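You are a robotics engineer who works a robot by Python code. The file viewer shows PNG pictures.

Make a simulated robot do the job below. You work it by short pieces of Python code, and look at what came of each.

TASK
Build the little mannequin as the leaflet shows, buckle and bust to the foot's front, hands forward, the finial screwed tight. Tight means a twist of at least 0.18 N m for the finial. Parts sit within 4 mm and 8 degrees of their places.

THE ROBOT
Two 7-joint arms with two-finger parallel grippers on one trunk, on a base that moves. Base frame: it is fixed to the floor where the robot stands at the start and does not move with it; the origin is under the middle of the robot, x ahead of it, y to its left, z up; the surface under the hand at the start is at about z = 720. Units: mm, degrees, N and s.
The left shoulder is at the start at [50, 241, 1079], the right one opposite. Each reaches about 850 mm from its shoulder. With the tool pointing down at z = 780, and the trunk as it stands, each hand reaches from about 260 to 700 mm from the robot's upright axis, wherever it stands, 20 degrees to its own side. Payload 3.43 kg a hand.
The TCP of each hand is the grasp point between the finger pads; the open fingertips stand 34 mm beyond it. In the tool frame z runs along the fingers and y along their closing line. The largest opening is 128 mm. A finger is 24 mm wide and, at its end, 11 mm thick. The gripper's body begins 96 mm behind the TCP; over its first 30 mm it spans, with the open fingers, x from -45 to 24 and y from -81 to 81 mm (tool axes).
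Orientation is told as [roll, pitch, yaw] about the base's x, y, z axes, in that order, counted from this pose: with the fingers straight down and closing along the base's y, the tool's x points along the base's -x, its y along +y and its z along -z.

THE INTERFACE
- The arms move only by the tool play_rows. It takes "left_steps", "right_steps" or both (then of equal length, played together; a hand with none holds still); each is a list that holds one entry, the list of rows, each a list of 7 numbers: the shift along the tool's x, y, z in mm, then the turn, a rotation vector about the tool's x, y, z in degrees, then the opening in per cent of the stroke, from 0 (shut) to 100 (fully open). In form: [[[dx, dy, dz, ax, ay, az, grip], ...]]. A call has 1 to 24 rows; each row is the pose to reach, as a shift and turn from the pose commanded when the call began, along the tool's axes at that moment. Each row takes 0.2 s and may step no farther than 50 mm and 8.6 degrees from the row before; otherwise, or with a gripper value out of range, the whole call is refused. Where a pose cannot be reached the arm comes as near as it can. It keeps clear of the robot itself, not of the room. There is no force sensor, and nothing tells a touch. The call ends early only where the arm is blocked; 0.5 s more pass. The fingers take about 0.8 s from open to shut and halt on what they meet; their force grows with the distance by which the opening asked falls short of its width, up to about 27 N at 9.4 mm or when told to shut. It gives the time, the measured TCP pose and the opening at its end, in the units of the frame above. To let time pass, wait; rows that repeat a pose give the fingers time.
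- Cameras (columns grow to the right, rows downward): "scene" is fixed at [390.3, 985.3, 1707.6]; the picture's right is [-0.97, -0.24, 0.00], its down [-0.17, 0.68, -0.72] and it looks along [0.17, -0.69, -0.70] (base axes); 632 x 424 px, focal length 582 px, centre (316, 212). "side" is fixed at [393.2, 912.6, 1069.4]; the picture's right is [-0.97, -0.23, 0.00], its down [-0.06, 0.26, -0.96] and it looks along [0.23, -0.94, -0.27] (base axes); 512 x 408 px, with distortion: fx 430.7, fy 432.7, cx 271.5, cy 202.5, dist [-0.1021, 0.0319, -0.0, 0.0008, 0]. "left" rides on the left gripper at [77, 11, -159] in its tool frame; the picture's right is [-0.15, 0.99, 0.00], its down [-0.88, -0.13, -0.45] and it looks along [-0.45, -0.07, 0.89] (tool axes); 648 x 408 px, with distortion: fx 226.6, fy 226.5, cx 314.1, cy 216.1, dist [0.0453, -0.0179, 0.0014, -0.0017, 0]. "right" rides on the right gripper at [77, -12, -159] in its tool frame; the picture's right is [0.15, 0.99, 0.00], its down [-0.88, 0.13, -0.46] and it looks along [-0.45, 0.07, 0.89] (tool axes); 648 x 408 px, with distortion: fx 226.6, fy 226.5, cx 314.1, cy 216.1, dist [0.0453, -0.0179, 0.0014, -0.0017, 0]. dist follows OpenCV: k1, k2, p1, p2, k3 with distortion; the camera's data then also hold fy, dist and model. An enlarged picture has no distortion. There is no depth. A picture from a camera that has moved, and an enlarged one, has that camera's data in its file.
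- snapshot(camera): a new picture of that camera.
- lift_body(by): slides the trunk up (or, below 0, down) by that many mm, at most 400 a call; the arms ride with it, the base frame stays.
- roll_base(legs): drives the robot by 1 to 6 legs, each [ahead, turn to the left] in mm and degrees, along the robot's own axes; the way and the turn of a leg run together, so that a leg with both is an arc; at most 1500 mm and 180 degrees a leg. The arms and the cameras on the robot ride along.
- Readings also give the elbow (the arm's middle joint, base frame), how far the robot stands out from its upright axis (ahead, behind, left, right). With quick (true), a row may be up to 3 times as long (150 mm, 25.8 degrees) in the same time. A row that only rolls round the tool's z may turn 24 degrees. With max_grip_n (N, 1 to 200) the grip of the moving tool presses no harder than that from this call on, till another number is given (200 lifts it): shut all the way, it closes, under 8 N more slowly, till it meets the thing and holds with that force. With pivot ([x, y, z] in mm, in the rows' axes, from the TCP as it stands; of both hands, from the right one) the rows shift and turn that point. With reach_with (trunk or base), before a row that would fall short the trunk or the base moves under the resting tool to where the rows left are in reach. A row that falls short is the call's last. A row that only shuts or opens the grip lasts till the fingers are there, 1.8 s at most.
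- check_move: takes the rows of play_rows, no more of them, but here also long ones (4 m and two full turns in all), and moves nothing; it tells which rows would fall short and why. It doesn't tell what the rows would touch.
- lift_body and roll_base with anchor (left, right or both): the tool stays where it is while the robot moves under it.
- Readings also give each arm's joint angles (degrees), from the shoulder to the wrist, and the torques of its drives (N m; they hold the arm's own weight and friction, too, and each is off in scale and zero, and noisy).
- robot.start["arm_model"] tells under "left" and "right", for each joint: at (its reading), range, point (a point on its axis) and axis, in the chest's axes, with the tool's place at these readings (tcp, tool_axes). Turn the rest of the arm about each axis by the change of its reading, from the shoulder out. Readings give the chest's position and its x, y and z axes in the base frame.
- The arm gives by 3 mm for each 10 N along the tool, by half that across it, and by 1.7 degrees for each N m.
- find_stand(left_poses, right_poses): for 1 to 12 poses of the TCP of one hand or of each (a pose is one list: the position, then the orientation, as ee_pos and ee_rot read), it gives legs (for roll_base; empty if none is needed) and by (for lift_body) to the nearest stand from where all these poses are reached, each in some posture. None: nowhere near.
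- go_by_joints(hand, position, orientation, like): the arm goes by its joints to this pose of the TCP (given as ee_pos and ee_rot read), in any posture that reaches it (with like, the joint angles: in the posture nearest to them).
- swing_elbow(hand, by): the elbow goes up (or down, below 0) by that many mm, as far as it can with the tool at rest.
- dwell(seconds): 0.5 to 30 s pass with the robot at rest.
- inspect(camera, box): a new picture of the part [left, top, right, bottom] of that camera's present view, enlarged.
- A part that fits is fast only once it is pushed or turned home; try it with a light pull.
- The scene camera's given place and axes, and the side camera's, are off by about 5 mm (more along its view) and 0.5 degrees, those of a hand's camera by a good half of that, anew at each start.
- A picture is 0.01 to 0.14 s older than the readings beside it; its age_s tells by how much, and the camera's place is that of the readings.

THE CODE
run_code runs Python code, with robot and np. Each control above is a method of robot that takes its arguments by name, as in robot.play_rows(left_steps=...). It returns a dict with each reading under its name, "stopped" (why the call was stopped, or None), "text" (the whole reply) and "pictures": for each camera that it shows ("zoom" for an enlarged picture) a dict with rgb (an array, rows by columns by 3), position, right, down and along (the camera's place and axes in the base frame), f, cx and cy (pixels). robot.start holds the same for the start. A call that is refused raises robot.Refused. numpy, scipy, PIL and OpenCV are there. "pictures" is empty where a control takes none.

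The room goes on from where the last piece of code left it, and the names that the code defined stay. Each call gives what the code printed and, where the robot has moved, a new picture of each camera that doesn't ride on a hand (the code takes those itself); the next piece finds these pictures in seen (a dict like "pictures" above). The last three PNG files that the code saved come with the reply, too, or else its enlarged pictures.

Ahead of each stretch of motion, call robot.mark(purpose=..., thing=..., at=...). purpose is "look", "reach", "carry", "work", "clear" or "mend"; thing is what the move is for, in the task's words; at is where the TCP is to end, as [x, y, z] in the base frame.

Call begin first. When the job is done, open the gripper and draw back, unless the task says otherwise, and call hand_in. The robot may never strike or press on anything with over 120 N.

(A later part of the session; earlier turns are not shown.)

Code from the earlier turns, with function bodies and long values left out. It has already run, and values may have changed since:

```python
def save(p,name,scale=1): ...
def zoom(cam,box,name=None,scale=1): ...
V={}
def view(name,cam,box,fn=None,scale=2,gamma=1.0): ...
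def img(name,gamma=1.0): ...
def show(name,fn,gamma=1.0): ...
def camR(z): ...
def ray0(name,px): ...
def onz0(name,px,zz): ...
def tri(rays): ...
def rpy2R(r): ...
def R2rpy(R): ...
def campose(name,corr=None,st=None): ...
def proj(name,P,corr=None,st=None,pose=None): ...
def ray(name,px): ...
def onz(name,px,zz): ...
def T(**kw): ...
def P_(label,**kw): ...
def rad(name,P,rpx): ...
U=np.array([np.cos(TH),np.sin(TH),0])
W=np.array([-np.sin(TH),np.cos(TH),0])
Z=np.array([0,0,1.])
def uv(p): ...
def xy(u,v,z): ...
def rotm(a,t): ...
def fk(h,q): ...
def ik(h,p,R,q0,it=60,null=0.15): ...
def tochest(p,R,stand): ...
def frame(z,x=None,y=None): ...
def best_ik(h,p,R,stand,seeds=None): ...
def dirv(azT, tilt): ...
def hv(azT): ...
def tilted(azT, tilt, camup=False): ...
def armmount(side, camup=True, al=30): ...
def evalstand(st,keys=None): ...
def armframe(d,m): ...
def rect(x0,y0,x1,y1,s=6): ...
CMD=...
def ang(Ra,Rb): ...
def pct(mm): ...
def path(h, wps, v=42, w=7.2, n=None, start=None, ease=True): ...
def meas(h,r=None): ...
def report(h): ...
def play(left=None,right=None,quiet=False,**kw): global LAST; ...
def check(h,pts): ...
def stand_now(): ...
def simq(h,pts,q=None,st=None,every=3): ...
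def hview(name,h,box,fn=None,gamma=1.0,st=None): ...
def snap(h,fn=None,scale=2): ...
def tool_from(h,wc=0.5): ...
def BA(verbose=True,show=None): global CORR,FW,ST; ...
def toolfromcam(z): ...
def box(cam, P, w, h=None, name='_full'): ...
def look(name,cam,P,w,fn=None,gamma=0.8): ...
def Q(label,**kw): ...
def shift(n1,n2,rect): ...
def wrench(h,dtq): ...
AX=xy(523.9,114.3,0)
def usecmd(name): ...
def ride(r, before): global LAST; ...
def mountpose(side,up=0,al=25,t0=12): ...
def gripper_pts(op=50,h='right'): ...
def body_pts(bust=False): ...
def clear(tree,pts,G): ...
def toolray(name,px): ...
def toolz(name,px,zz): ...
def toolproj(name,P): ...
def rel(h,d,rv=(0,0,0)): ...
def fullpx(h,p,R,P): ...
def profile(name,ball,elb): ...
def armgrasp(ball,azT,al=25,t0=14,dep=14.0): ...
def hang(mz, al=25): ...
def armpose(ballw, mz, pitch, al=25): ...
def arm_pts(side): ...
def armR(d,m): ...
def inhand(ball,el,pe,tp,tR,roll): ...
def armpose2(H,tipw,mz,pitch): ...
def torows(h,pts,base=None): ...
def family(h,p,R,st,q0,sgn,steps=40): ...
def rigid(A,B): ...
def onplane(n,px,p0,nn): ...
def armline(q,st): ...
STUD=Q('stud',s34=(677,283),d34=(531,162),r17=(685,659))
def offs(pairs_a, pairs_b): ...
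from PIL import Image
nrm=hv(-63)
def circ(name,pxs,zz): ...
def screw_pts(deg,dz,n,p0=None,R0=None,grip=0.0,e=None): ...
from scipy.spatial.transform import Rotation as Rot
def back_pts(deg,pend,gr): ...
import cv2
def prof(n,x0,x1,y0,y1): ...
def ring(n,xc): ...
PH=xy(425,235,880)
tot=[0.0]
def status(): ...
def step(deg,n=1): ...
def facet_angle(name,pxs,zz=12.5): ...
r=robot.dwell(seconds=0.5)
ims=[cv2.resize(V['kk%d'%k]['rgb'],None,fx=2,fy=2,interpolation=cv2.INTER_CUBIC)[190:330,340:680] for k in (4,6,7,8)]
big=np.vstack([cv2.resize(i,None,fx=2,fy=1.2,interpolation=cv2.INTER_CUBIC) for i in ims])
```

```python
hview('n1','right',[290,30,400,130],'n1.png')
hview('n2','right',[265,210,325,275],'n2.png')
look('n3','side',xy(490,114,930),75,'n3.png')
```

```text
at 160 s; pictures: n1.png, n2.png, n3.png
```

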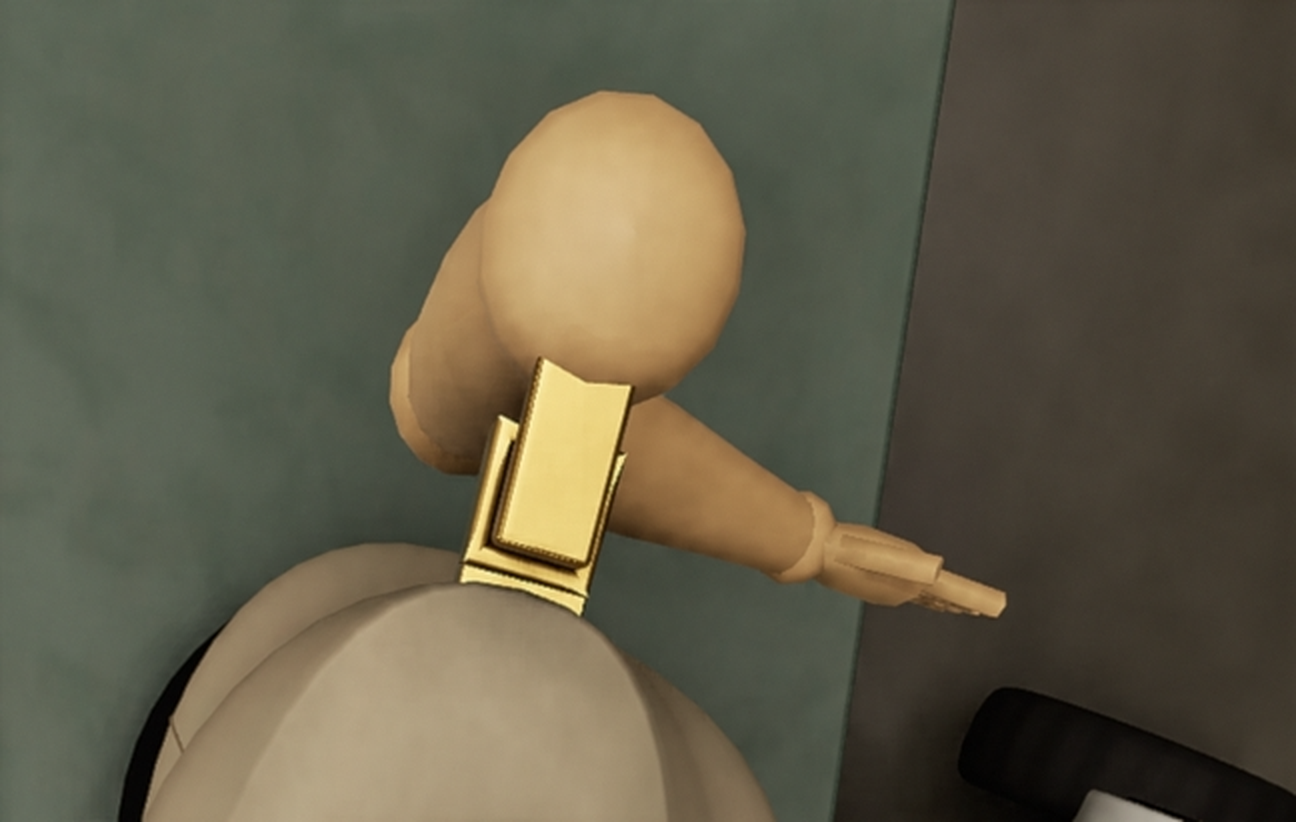

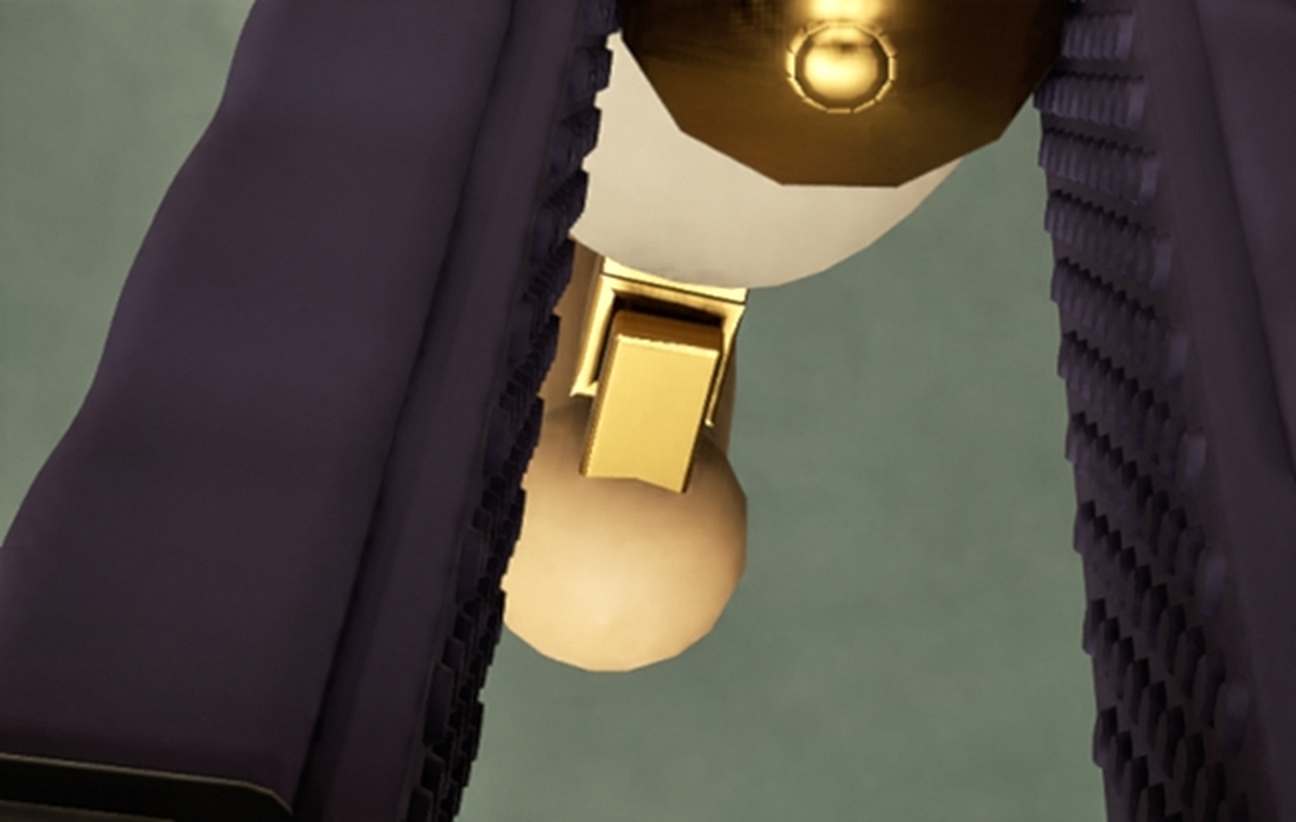

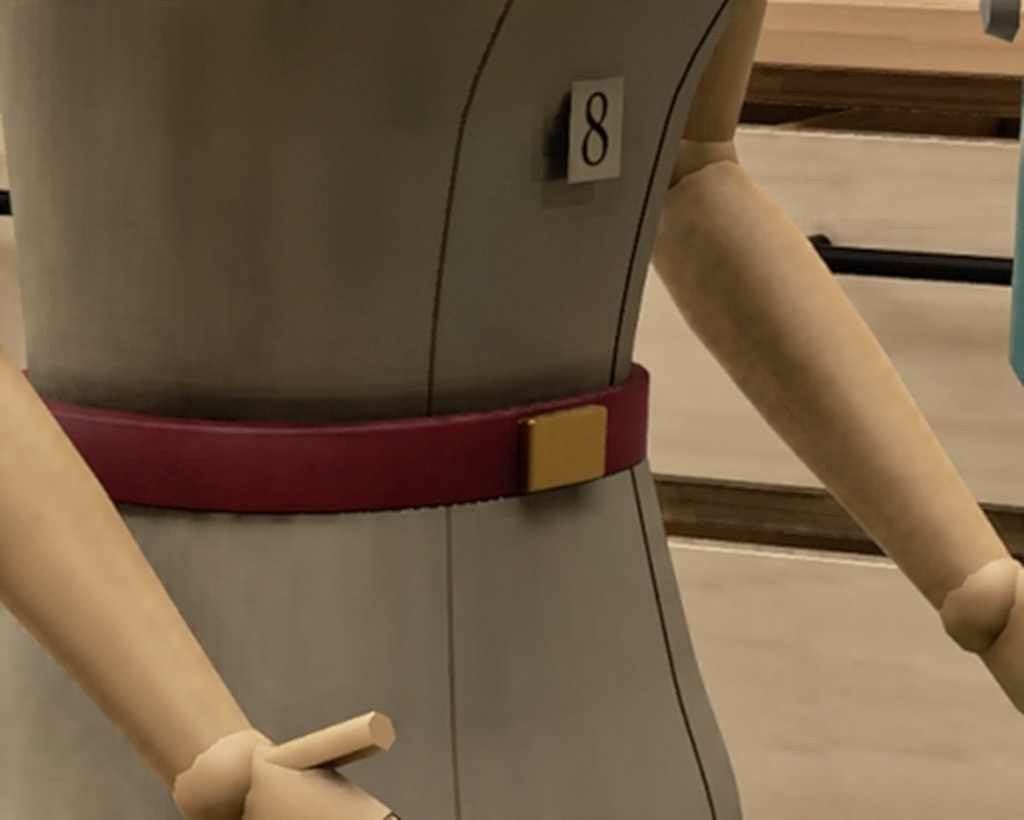

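```python
sr=onz('n1',(525,580),1083.7); sl=onz('n2',(673,288),1083.7)
d=uv(sl)-uv(sr); print(uv(sr),uv(sl),'mid',(uv(sr)+uv(sl))/2,'bust yaw',np.degrees(np.arctan2(d[1],d[0]))-90)
t1=onz('n1',(954,0),720); t2=onz('n1',(833,820),720); d=uv(t2)-uv(t1); print('table edge yaw',np.degrees(np.arctan2(d[1],d[0]))-90)
print('AX',AX, uv(AX) if len(AX)==3 else '')
# side view: lateral place of foot socket, post, cap
for nm,px in (('m2',(509,533)),('kk8',(502,630))):
    P=onplane(nm,px,xy(523.9,114.3,800),nrm); print(nm,uv(P),(P-xy(523.9,114.3,800))@hv(27))
```

```text
[ 505.67   32.73 1083.7 ] [ 536.42  191.39 1083.7 ] mid [ 521.05  112.06 1083.7 ] bust yaw -10.969305202996154
table edge yaw 0.23987933427429198
AX [532.68 -61.56   0.  ] [523.9 114.3   0. ]
m2 [524.12 114.41 775.09] 0.24261142056805513
kk8 [ 520.56  112.6  1141.02] -3.752362602820473
at 160 s; pictures: none, as the robot has not moved
```

```python
pts=screw_pts(-11.0,0.0,4,e=np.array([-0.5,0,0]))
sh=U*1.5+W*1.0
pts=[(p+sh*(i+1)/4,R,gq) for i,(p,R,gq) in enumerate(pts)]
robot.mark(purpose='work',thing='bust to the foot\'s front',at=[float(x) for x in pts[-1][0]])
hview('o0','right',[280,150,340,230])
play(right=pts); tot[0]-=11
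k=status()
hview('o1','right',[290,30,400,130],'o1.png')
hview('o2','right',[265,210,325,275],'o2.png')
hview('o3','right',[280,150,340,230],'o3.png')
print('finial in hand',shift('o0','o3',(480,420,830,780)),'bust in hand',shift('o0','o3',(420,20,1100,150)))
```

```text
right uv [ 522.01  113.4  1189.  ] meas-cmd(uvz) [-1.62  0.72  0.87] rot [-0.11, 0.09, -0.3] open 28.9 q [144.1, 18.5, -123.4, 94.9, -39.9, 80.1, 124.7] tq [7.97, 0.44, 5.9, -3.71, -0.18, -0.04, -0.15] elbow [248.1, -155.0, 1463.6]
clock 160.9 chest [244.0, 246.3, 1225.1]
turn 273.0 tq7 -0.15 label [-0.04, 0.01, 1.0] cap [-12.78, -0.07, 0.99] ring 416.4
finial in hand [0.13, 0.03, 0.99] bust in hand [0.01, 0.18, 0.98]
at 161 s; pictures: scene, side, o1.png, o2.png, o3.png
```

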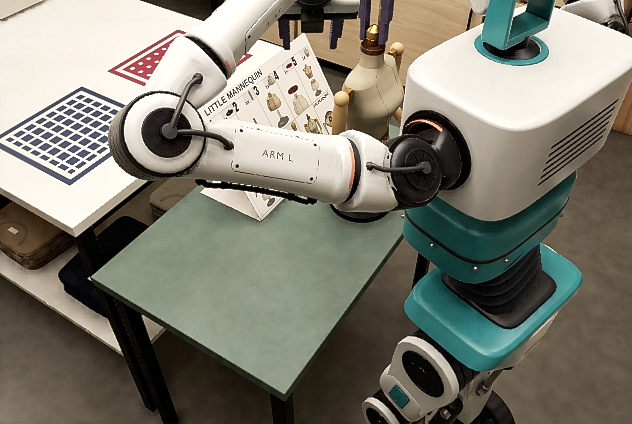

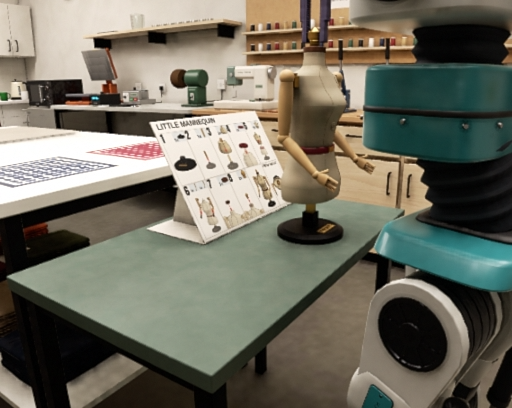

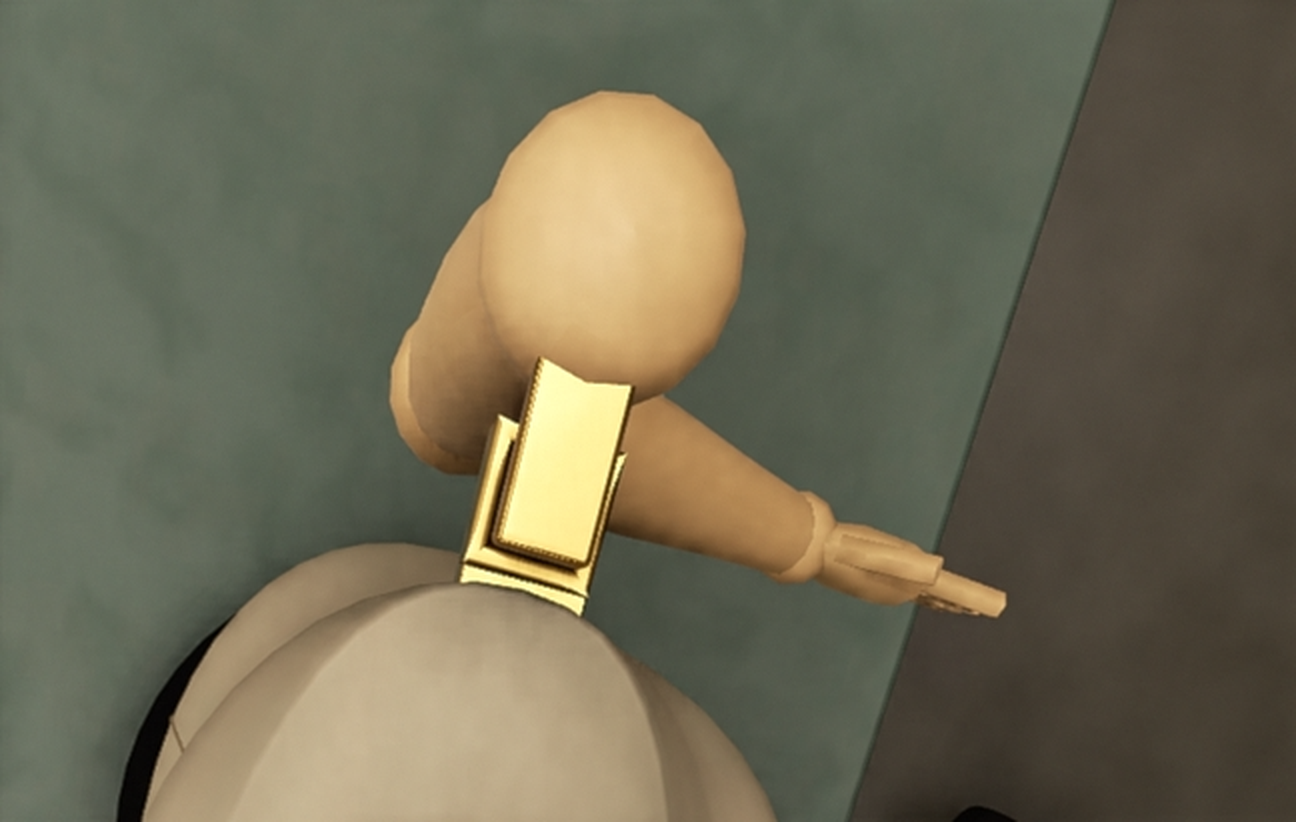

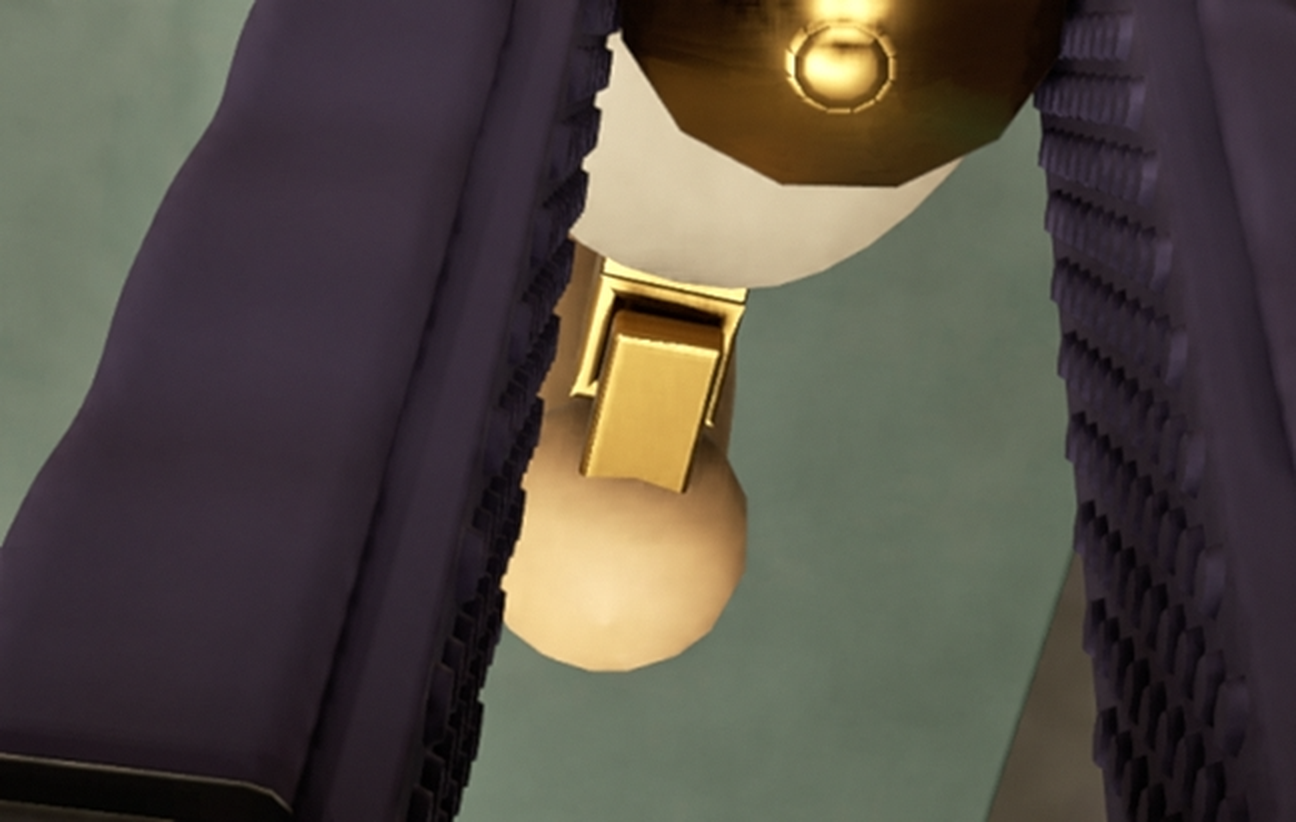

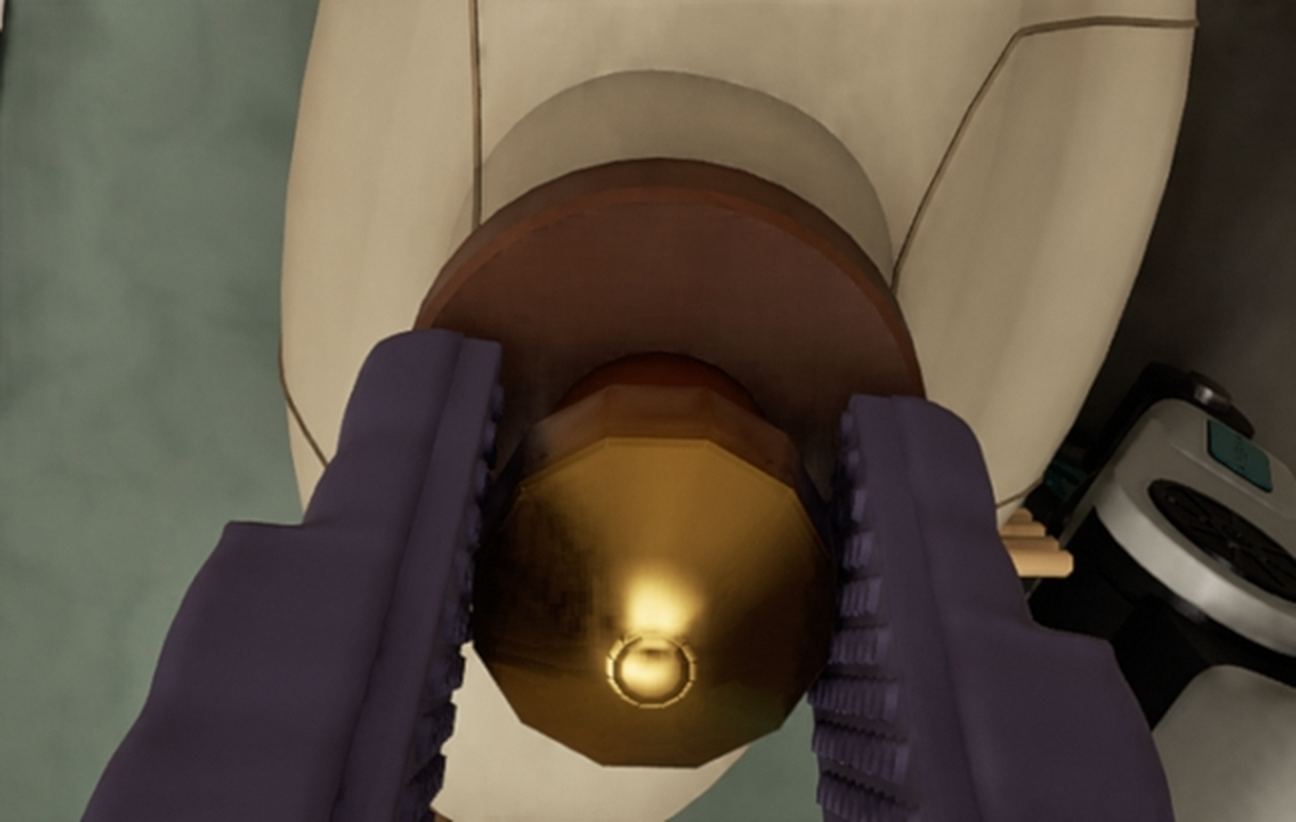

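```python
sr=onz('o1',(525,580),1083.7); sl=onz('o2',(673,288),1083.7)
d=uv(sl)-uv(sr); print('mid',(uv(sr)+uv(sl))/2,'bust yaw',np.degrees(np.arctan2(d[1],d[0]))-90)
pr,Rr=CMD['right'][0].copy(),CMD['right'][1].copy()
gO=pct(70)
Pend=xy(490,-70,1275)
ptsO=[(pr,Rr,pct(55))]+[(p,R,gO) for p,R,_ in path('right',[(pr+Z*55,Rr),(pr+Z*80-W*50,None),(Pend,Rr)])]
GR=gripper_pts(55,'right'); top=STUD+Z*30
for p,R,_ in ptsO: print(uv(p),'to finial top %.0f'%np.linalg.norm(p+GR@R.T-top,axis=1).min())
print(robot.check_move(right_steps=[torows('right',ptsO)])['text'])
robot.mark(purpose='clear',thing='finial',at=[float(x) for x in Pend])
play(right=ptsO)
look('z0','side',xy(500,114.3,950),270,'z0.png')
snap('right','rt.png'); snap('left','lf.png')
```

```text
mid [ 523.16  113.08 1083.7 ] bust yaw -0.765046743458214
[ 523.63  112.68 1188.13] to finial top 24
[ 523.63  112.68 1206.07] to finial top 24
[ 523.63  112.68 1239.95] to finial top 30
[ 524.22   83.81 1263.17] to finial top 52
[ 521.78   44.77 1269.96] to finial top 77
[ 514.63    5.68 1272.89] to finial top 108
[ 503.83  -32.63 1274.51] to finial top 141
[ 494.43  -58.9  1274.96] to finial top 165
[ 490.  -70. 1275.] to finial top 176
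every row is in reach
right uv [ 487.11  -70.84 1274.8 ] meas-cmd(uvz) [-2.89 -0.84 -0.2 ] rot [0.11, -0.09, -0.1] open 69.5 q [150.9, 39.0, -127.6, 84.9, -47.3, 101.4, 103.3] tq [7.53, -5.31, 5.95, -3.17, -0.16, -0.03, -0.07] elbow [148.5, -204.3, 1438.9]
clock 163.5 chest [245.3, 244.7, 1226.5]
at 164 s; pictures: scene, side, z0.png, rt.png, lf.png
```

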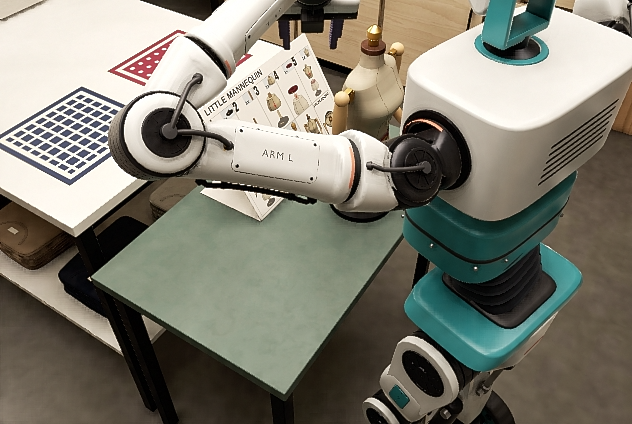

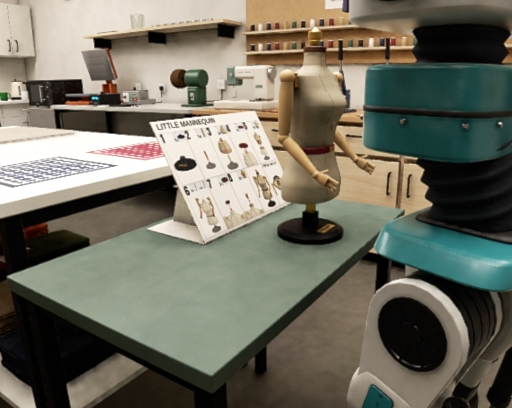

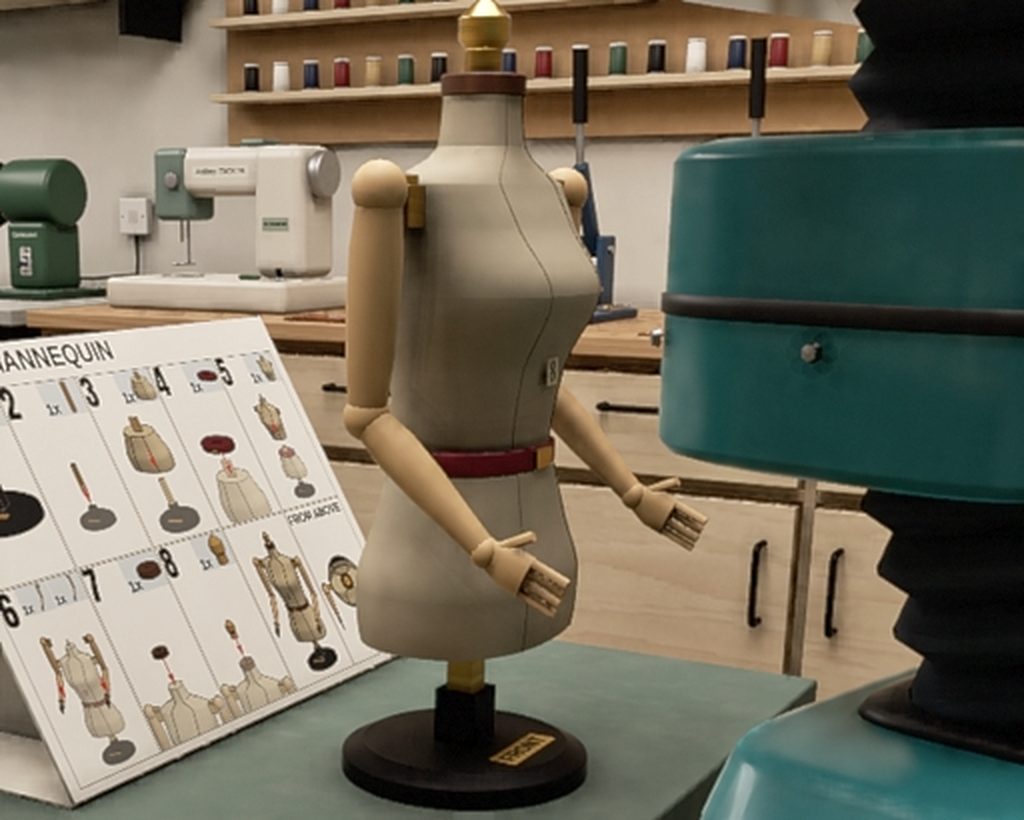

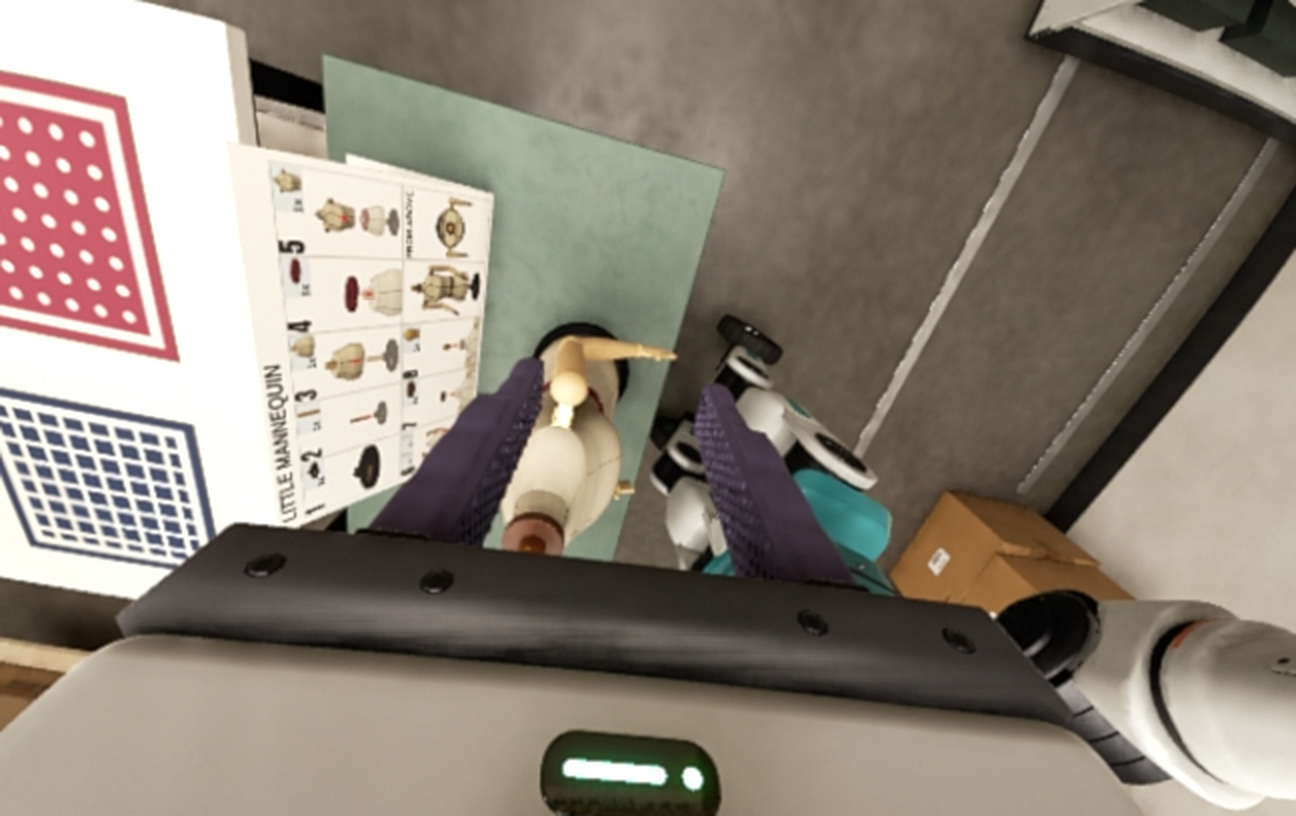

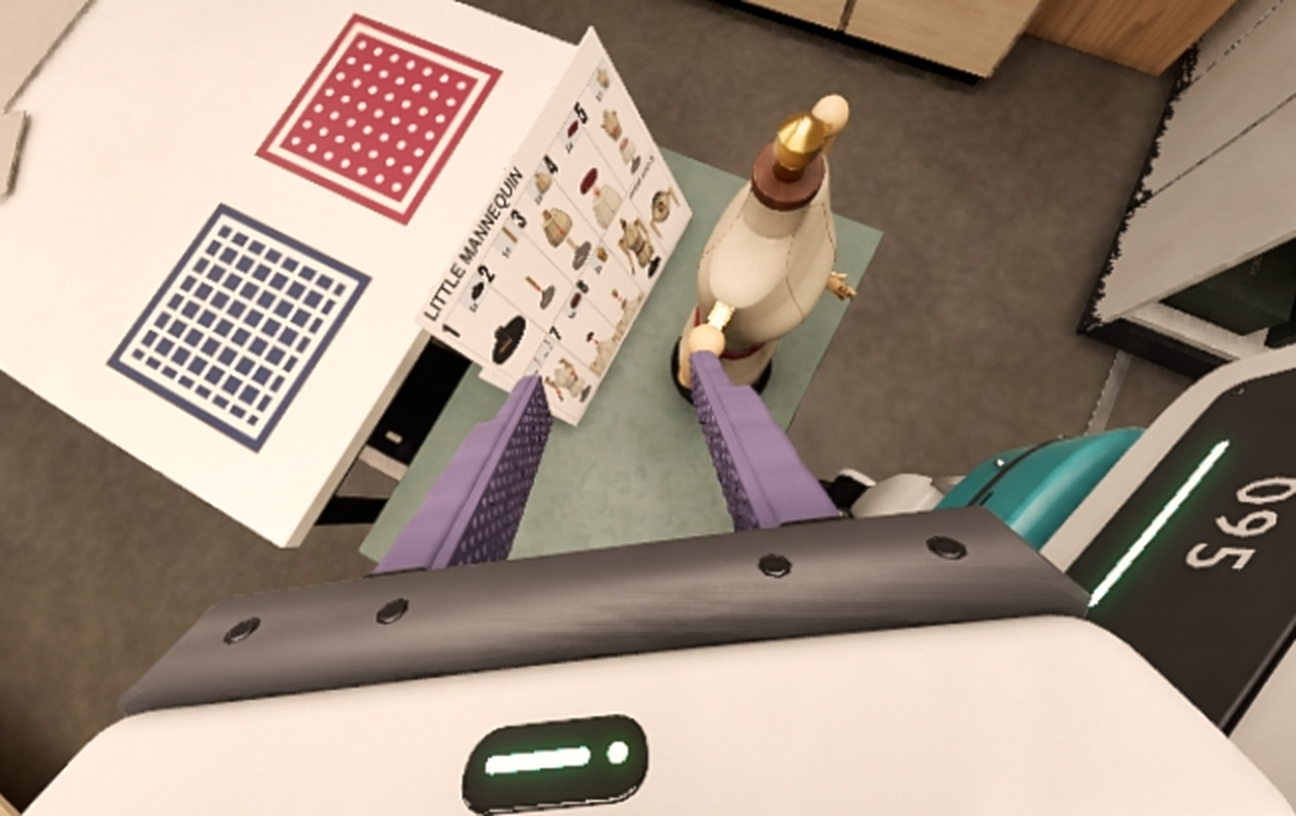

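```python
look('z1','side',STUD+Z*3,45); look('z1h','side',PH,70)
robot.dwell(seconds=2)
look('z2','side',STUD+Z*3,45,'z2.png'); look('z2h','side',PH,70)
cs=shift('k13','z2',(240,570,780,720))
print('drift cap',shift('z1','z2',(240,570,780,720)),'hand',shift('z1h','z2h',(400,200,700,560)),'cap vs before',cs,'ring',ring('z2',int(502+cs[0])))
look('z3','side',xy(490,114,930),75); look('z4','side',xy(523.9,114.3,785),35)
look('z5','side',xy(523.9,114.3,740),95); print('foot label',shift('f0','z5',(570,385,780,495)))
Image.fromarray(np.hstack([V['z3']['rgb'],V['z4']['rgb']])).resize((1536,612)).save('z34.png')
hview('z6','right',[190,85,250,170],'z6.png')
```

```text
drift cap [0.06, 0.07, 1.0] hand [0.01, -0.01, 1.0] cap vs before [-6.54, -0.02, 0.99] ring 415.84021873798434
foot label [0.04, 0.03, 1.0]
at 166 s; pictures: scene, side, z2.png, z34.png, z6.png
```

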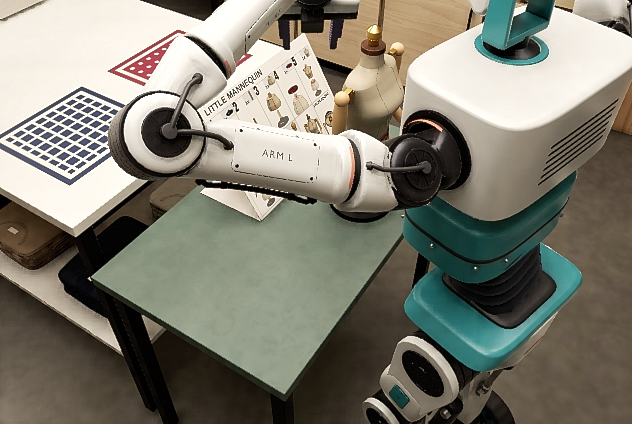

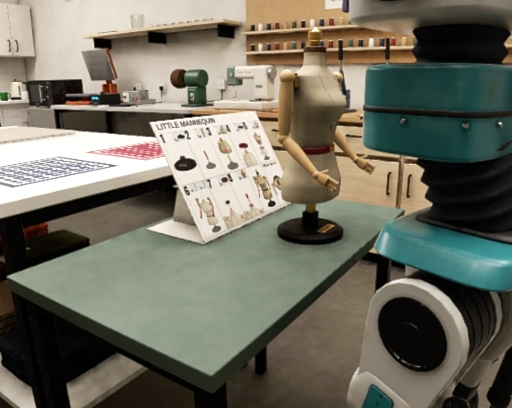

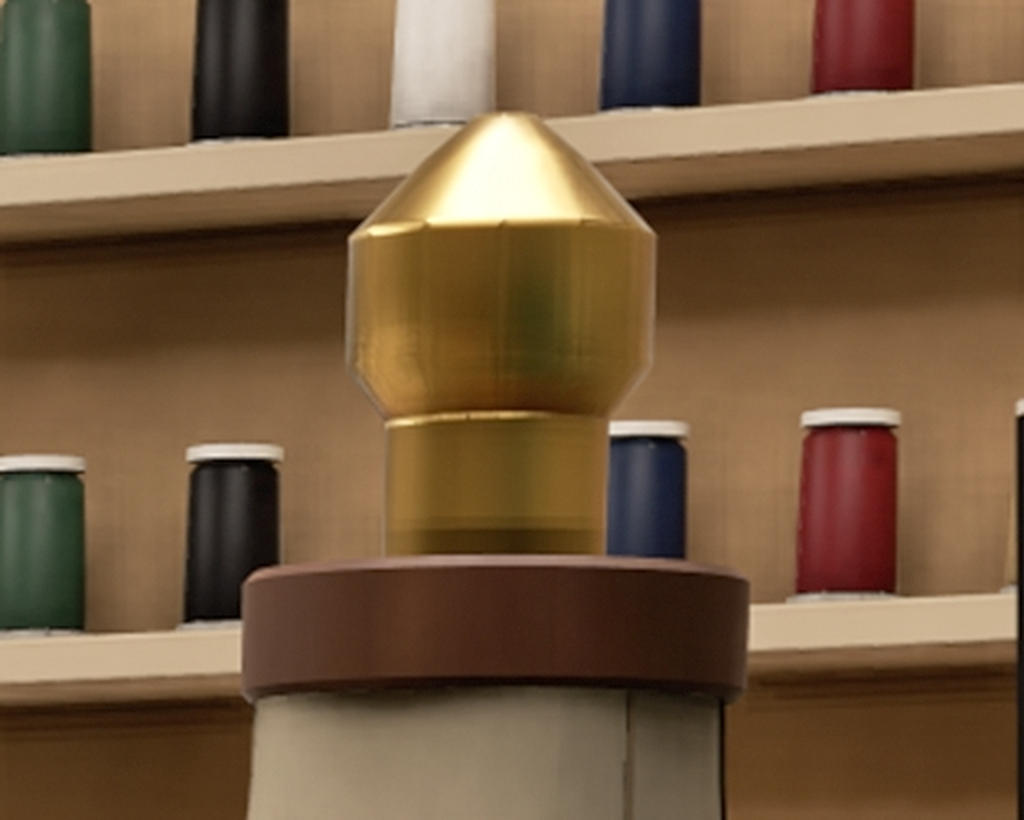

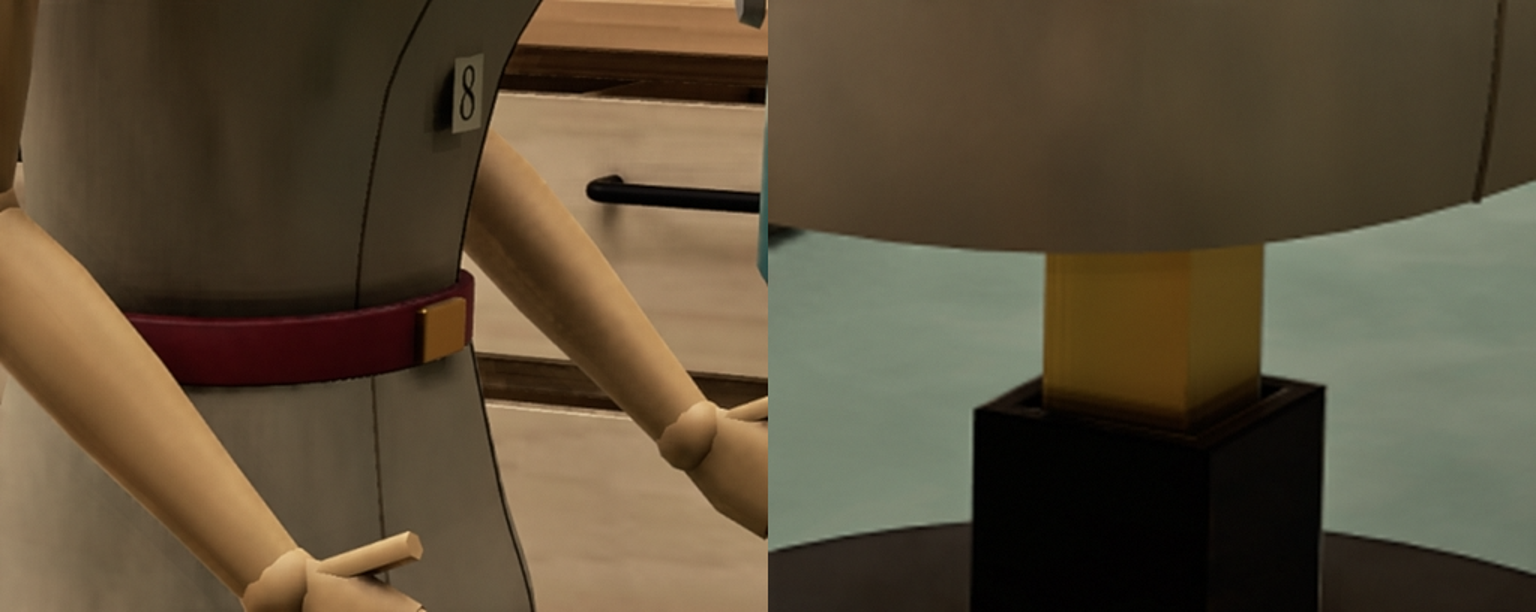

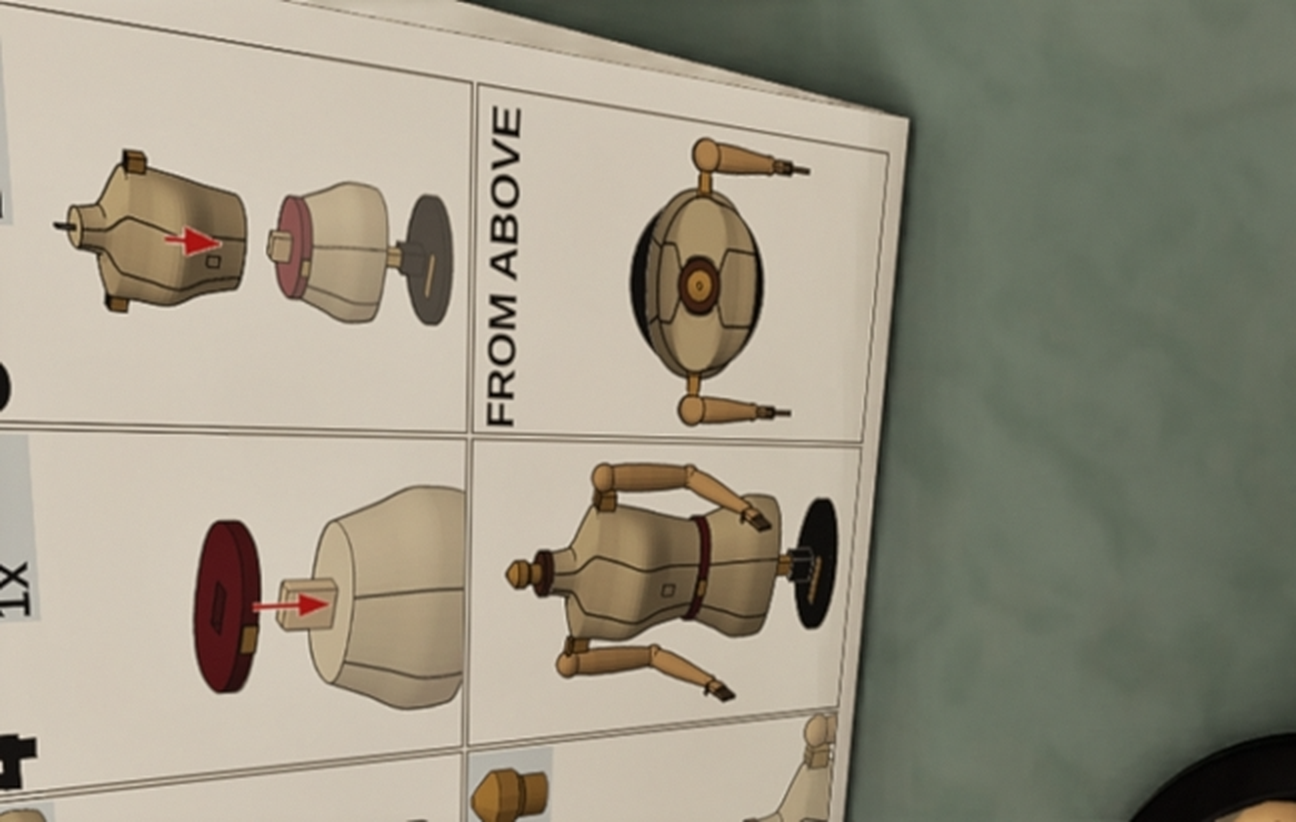

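Request:
hand_in()

```text
Handed in.
```

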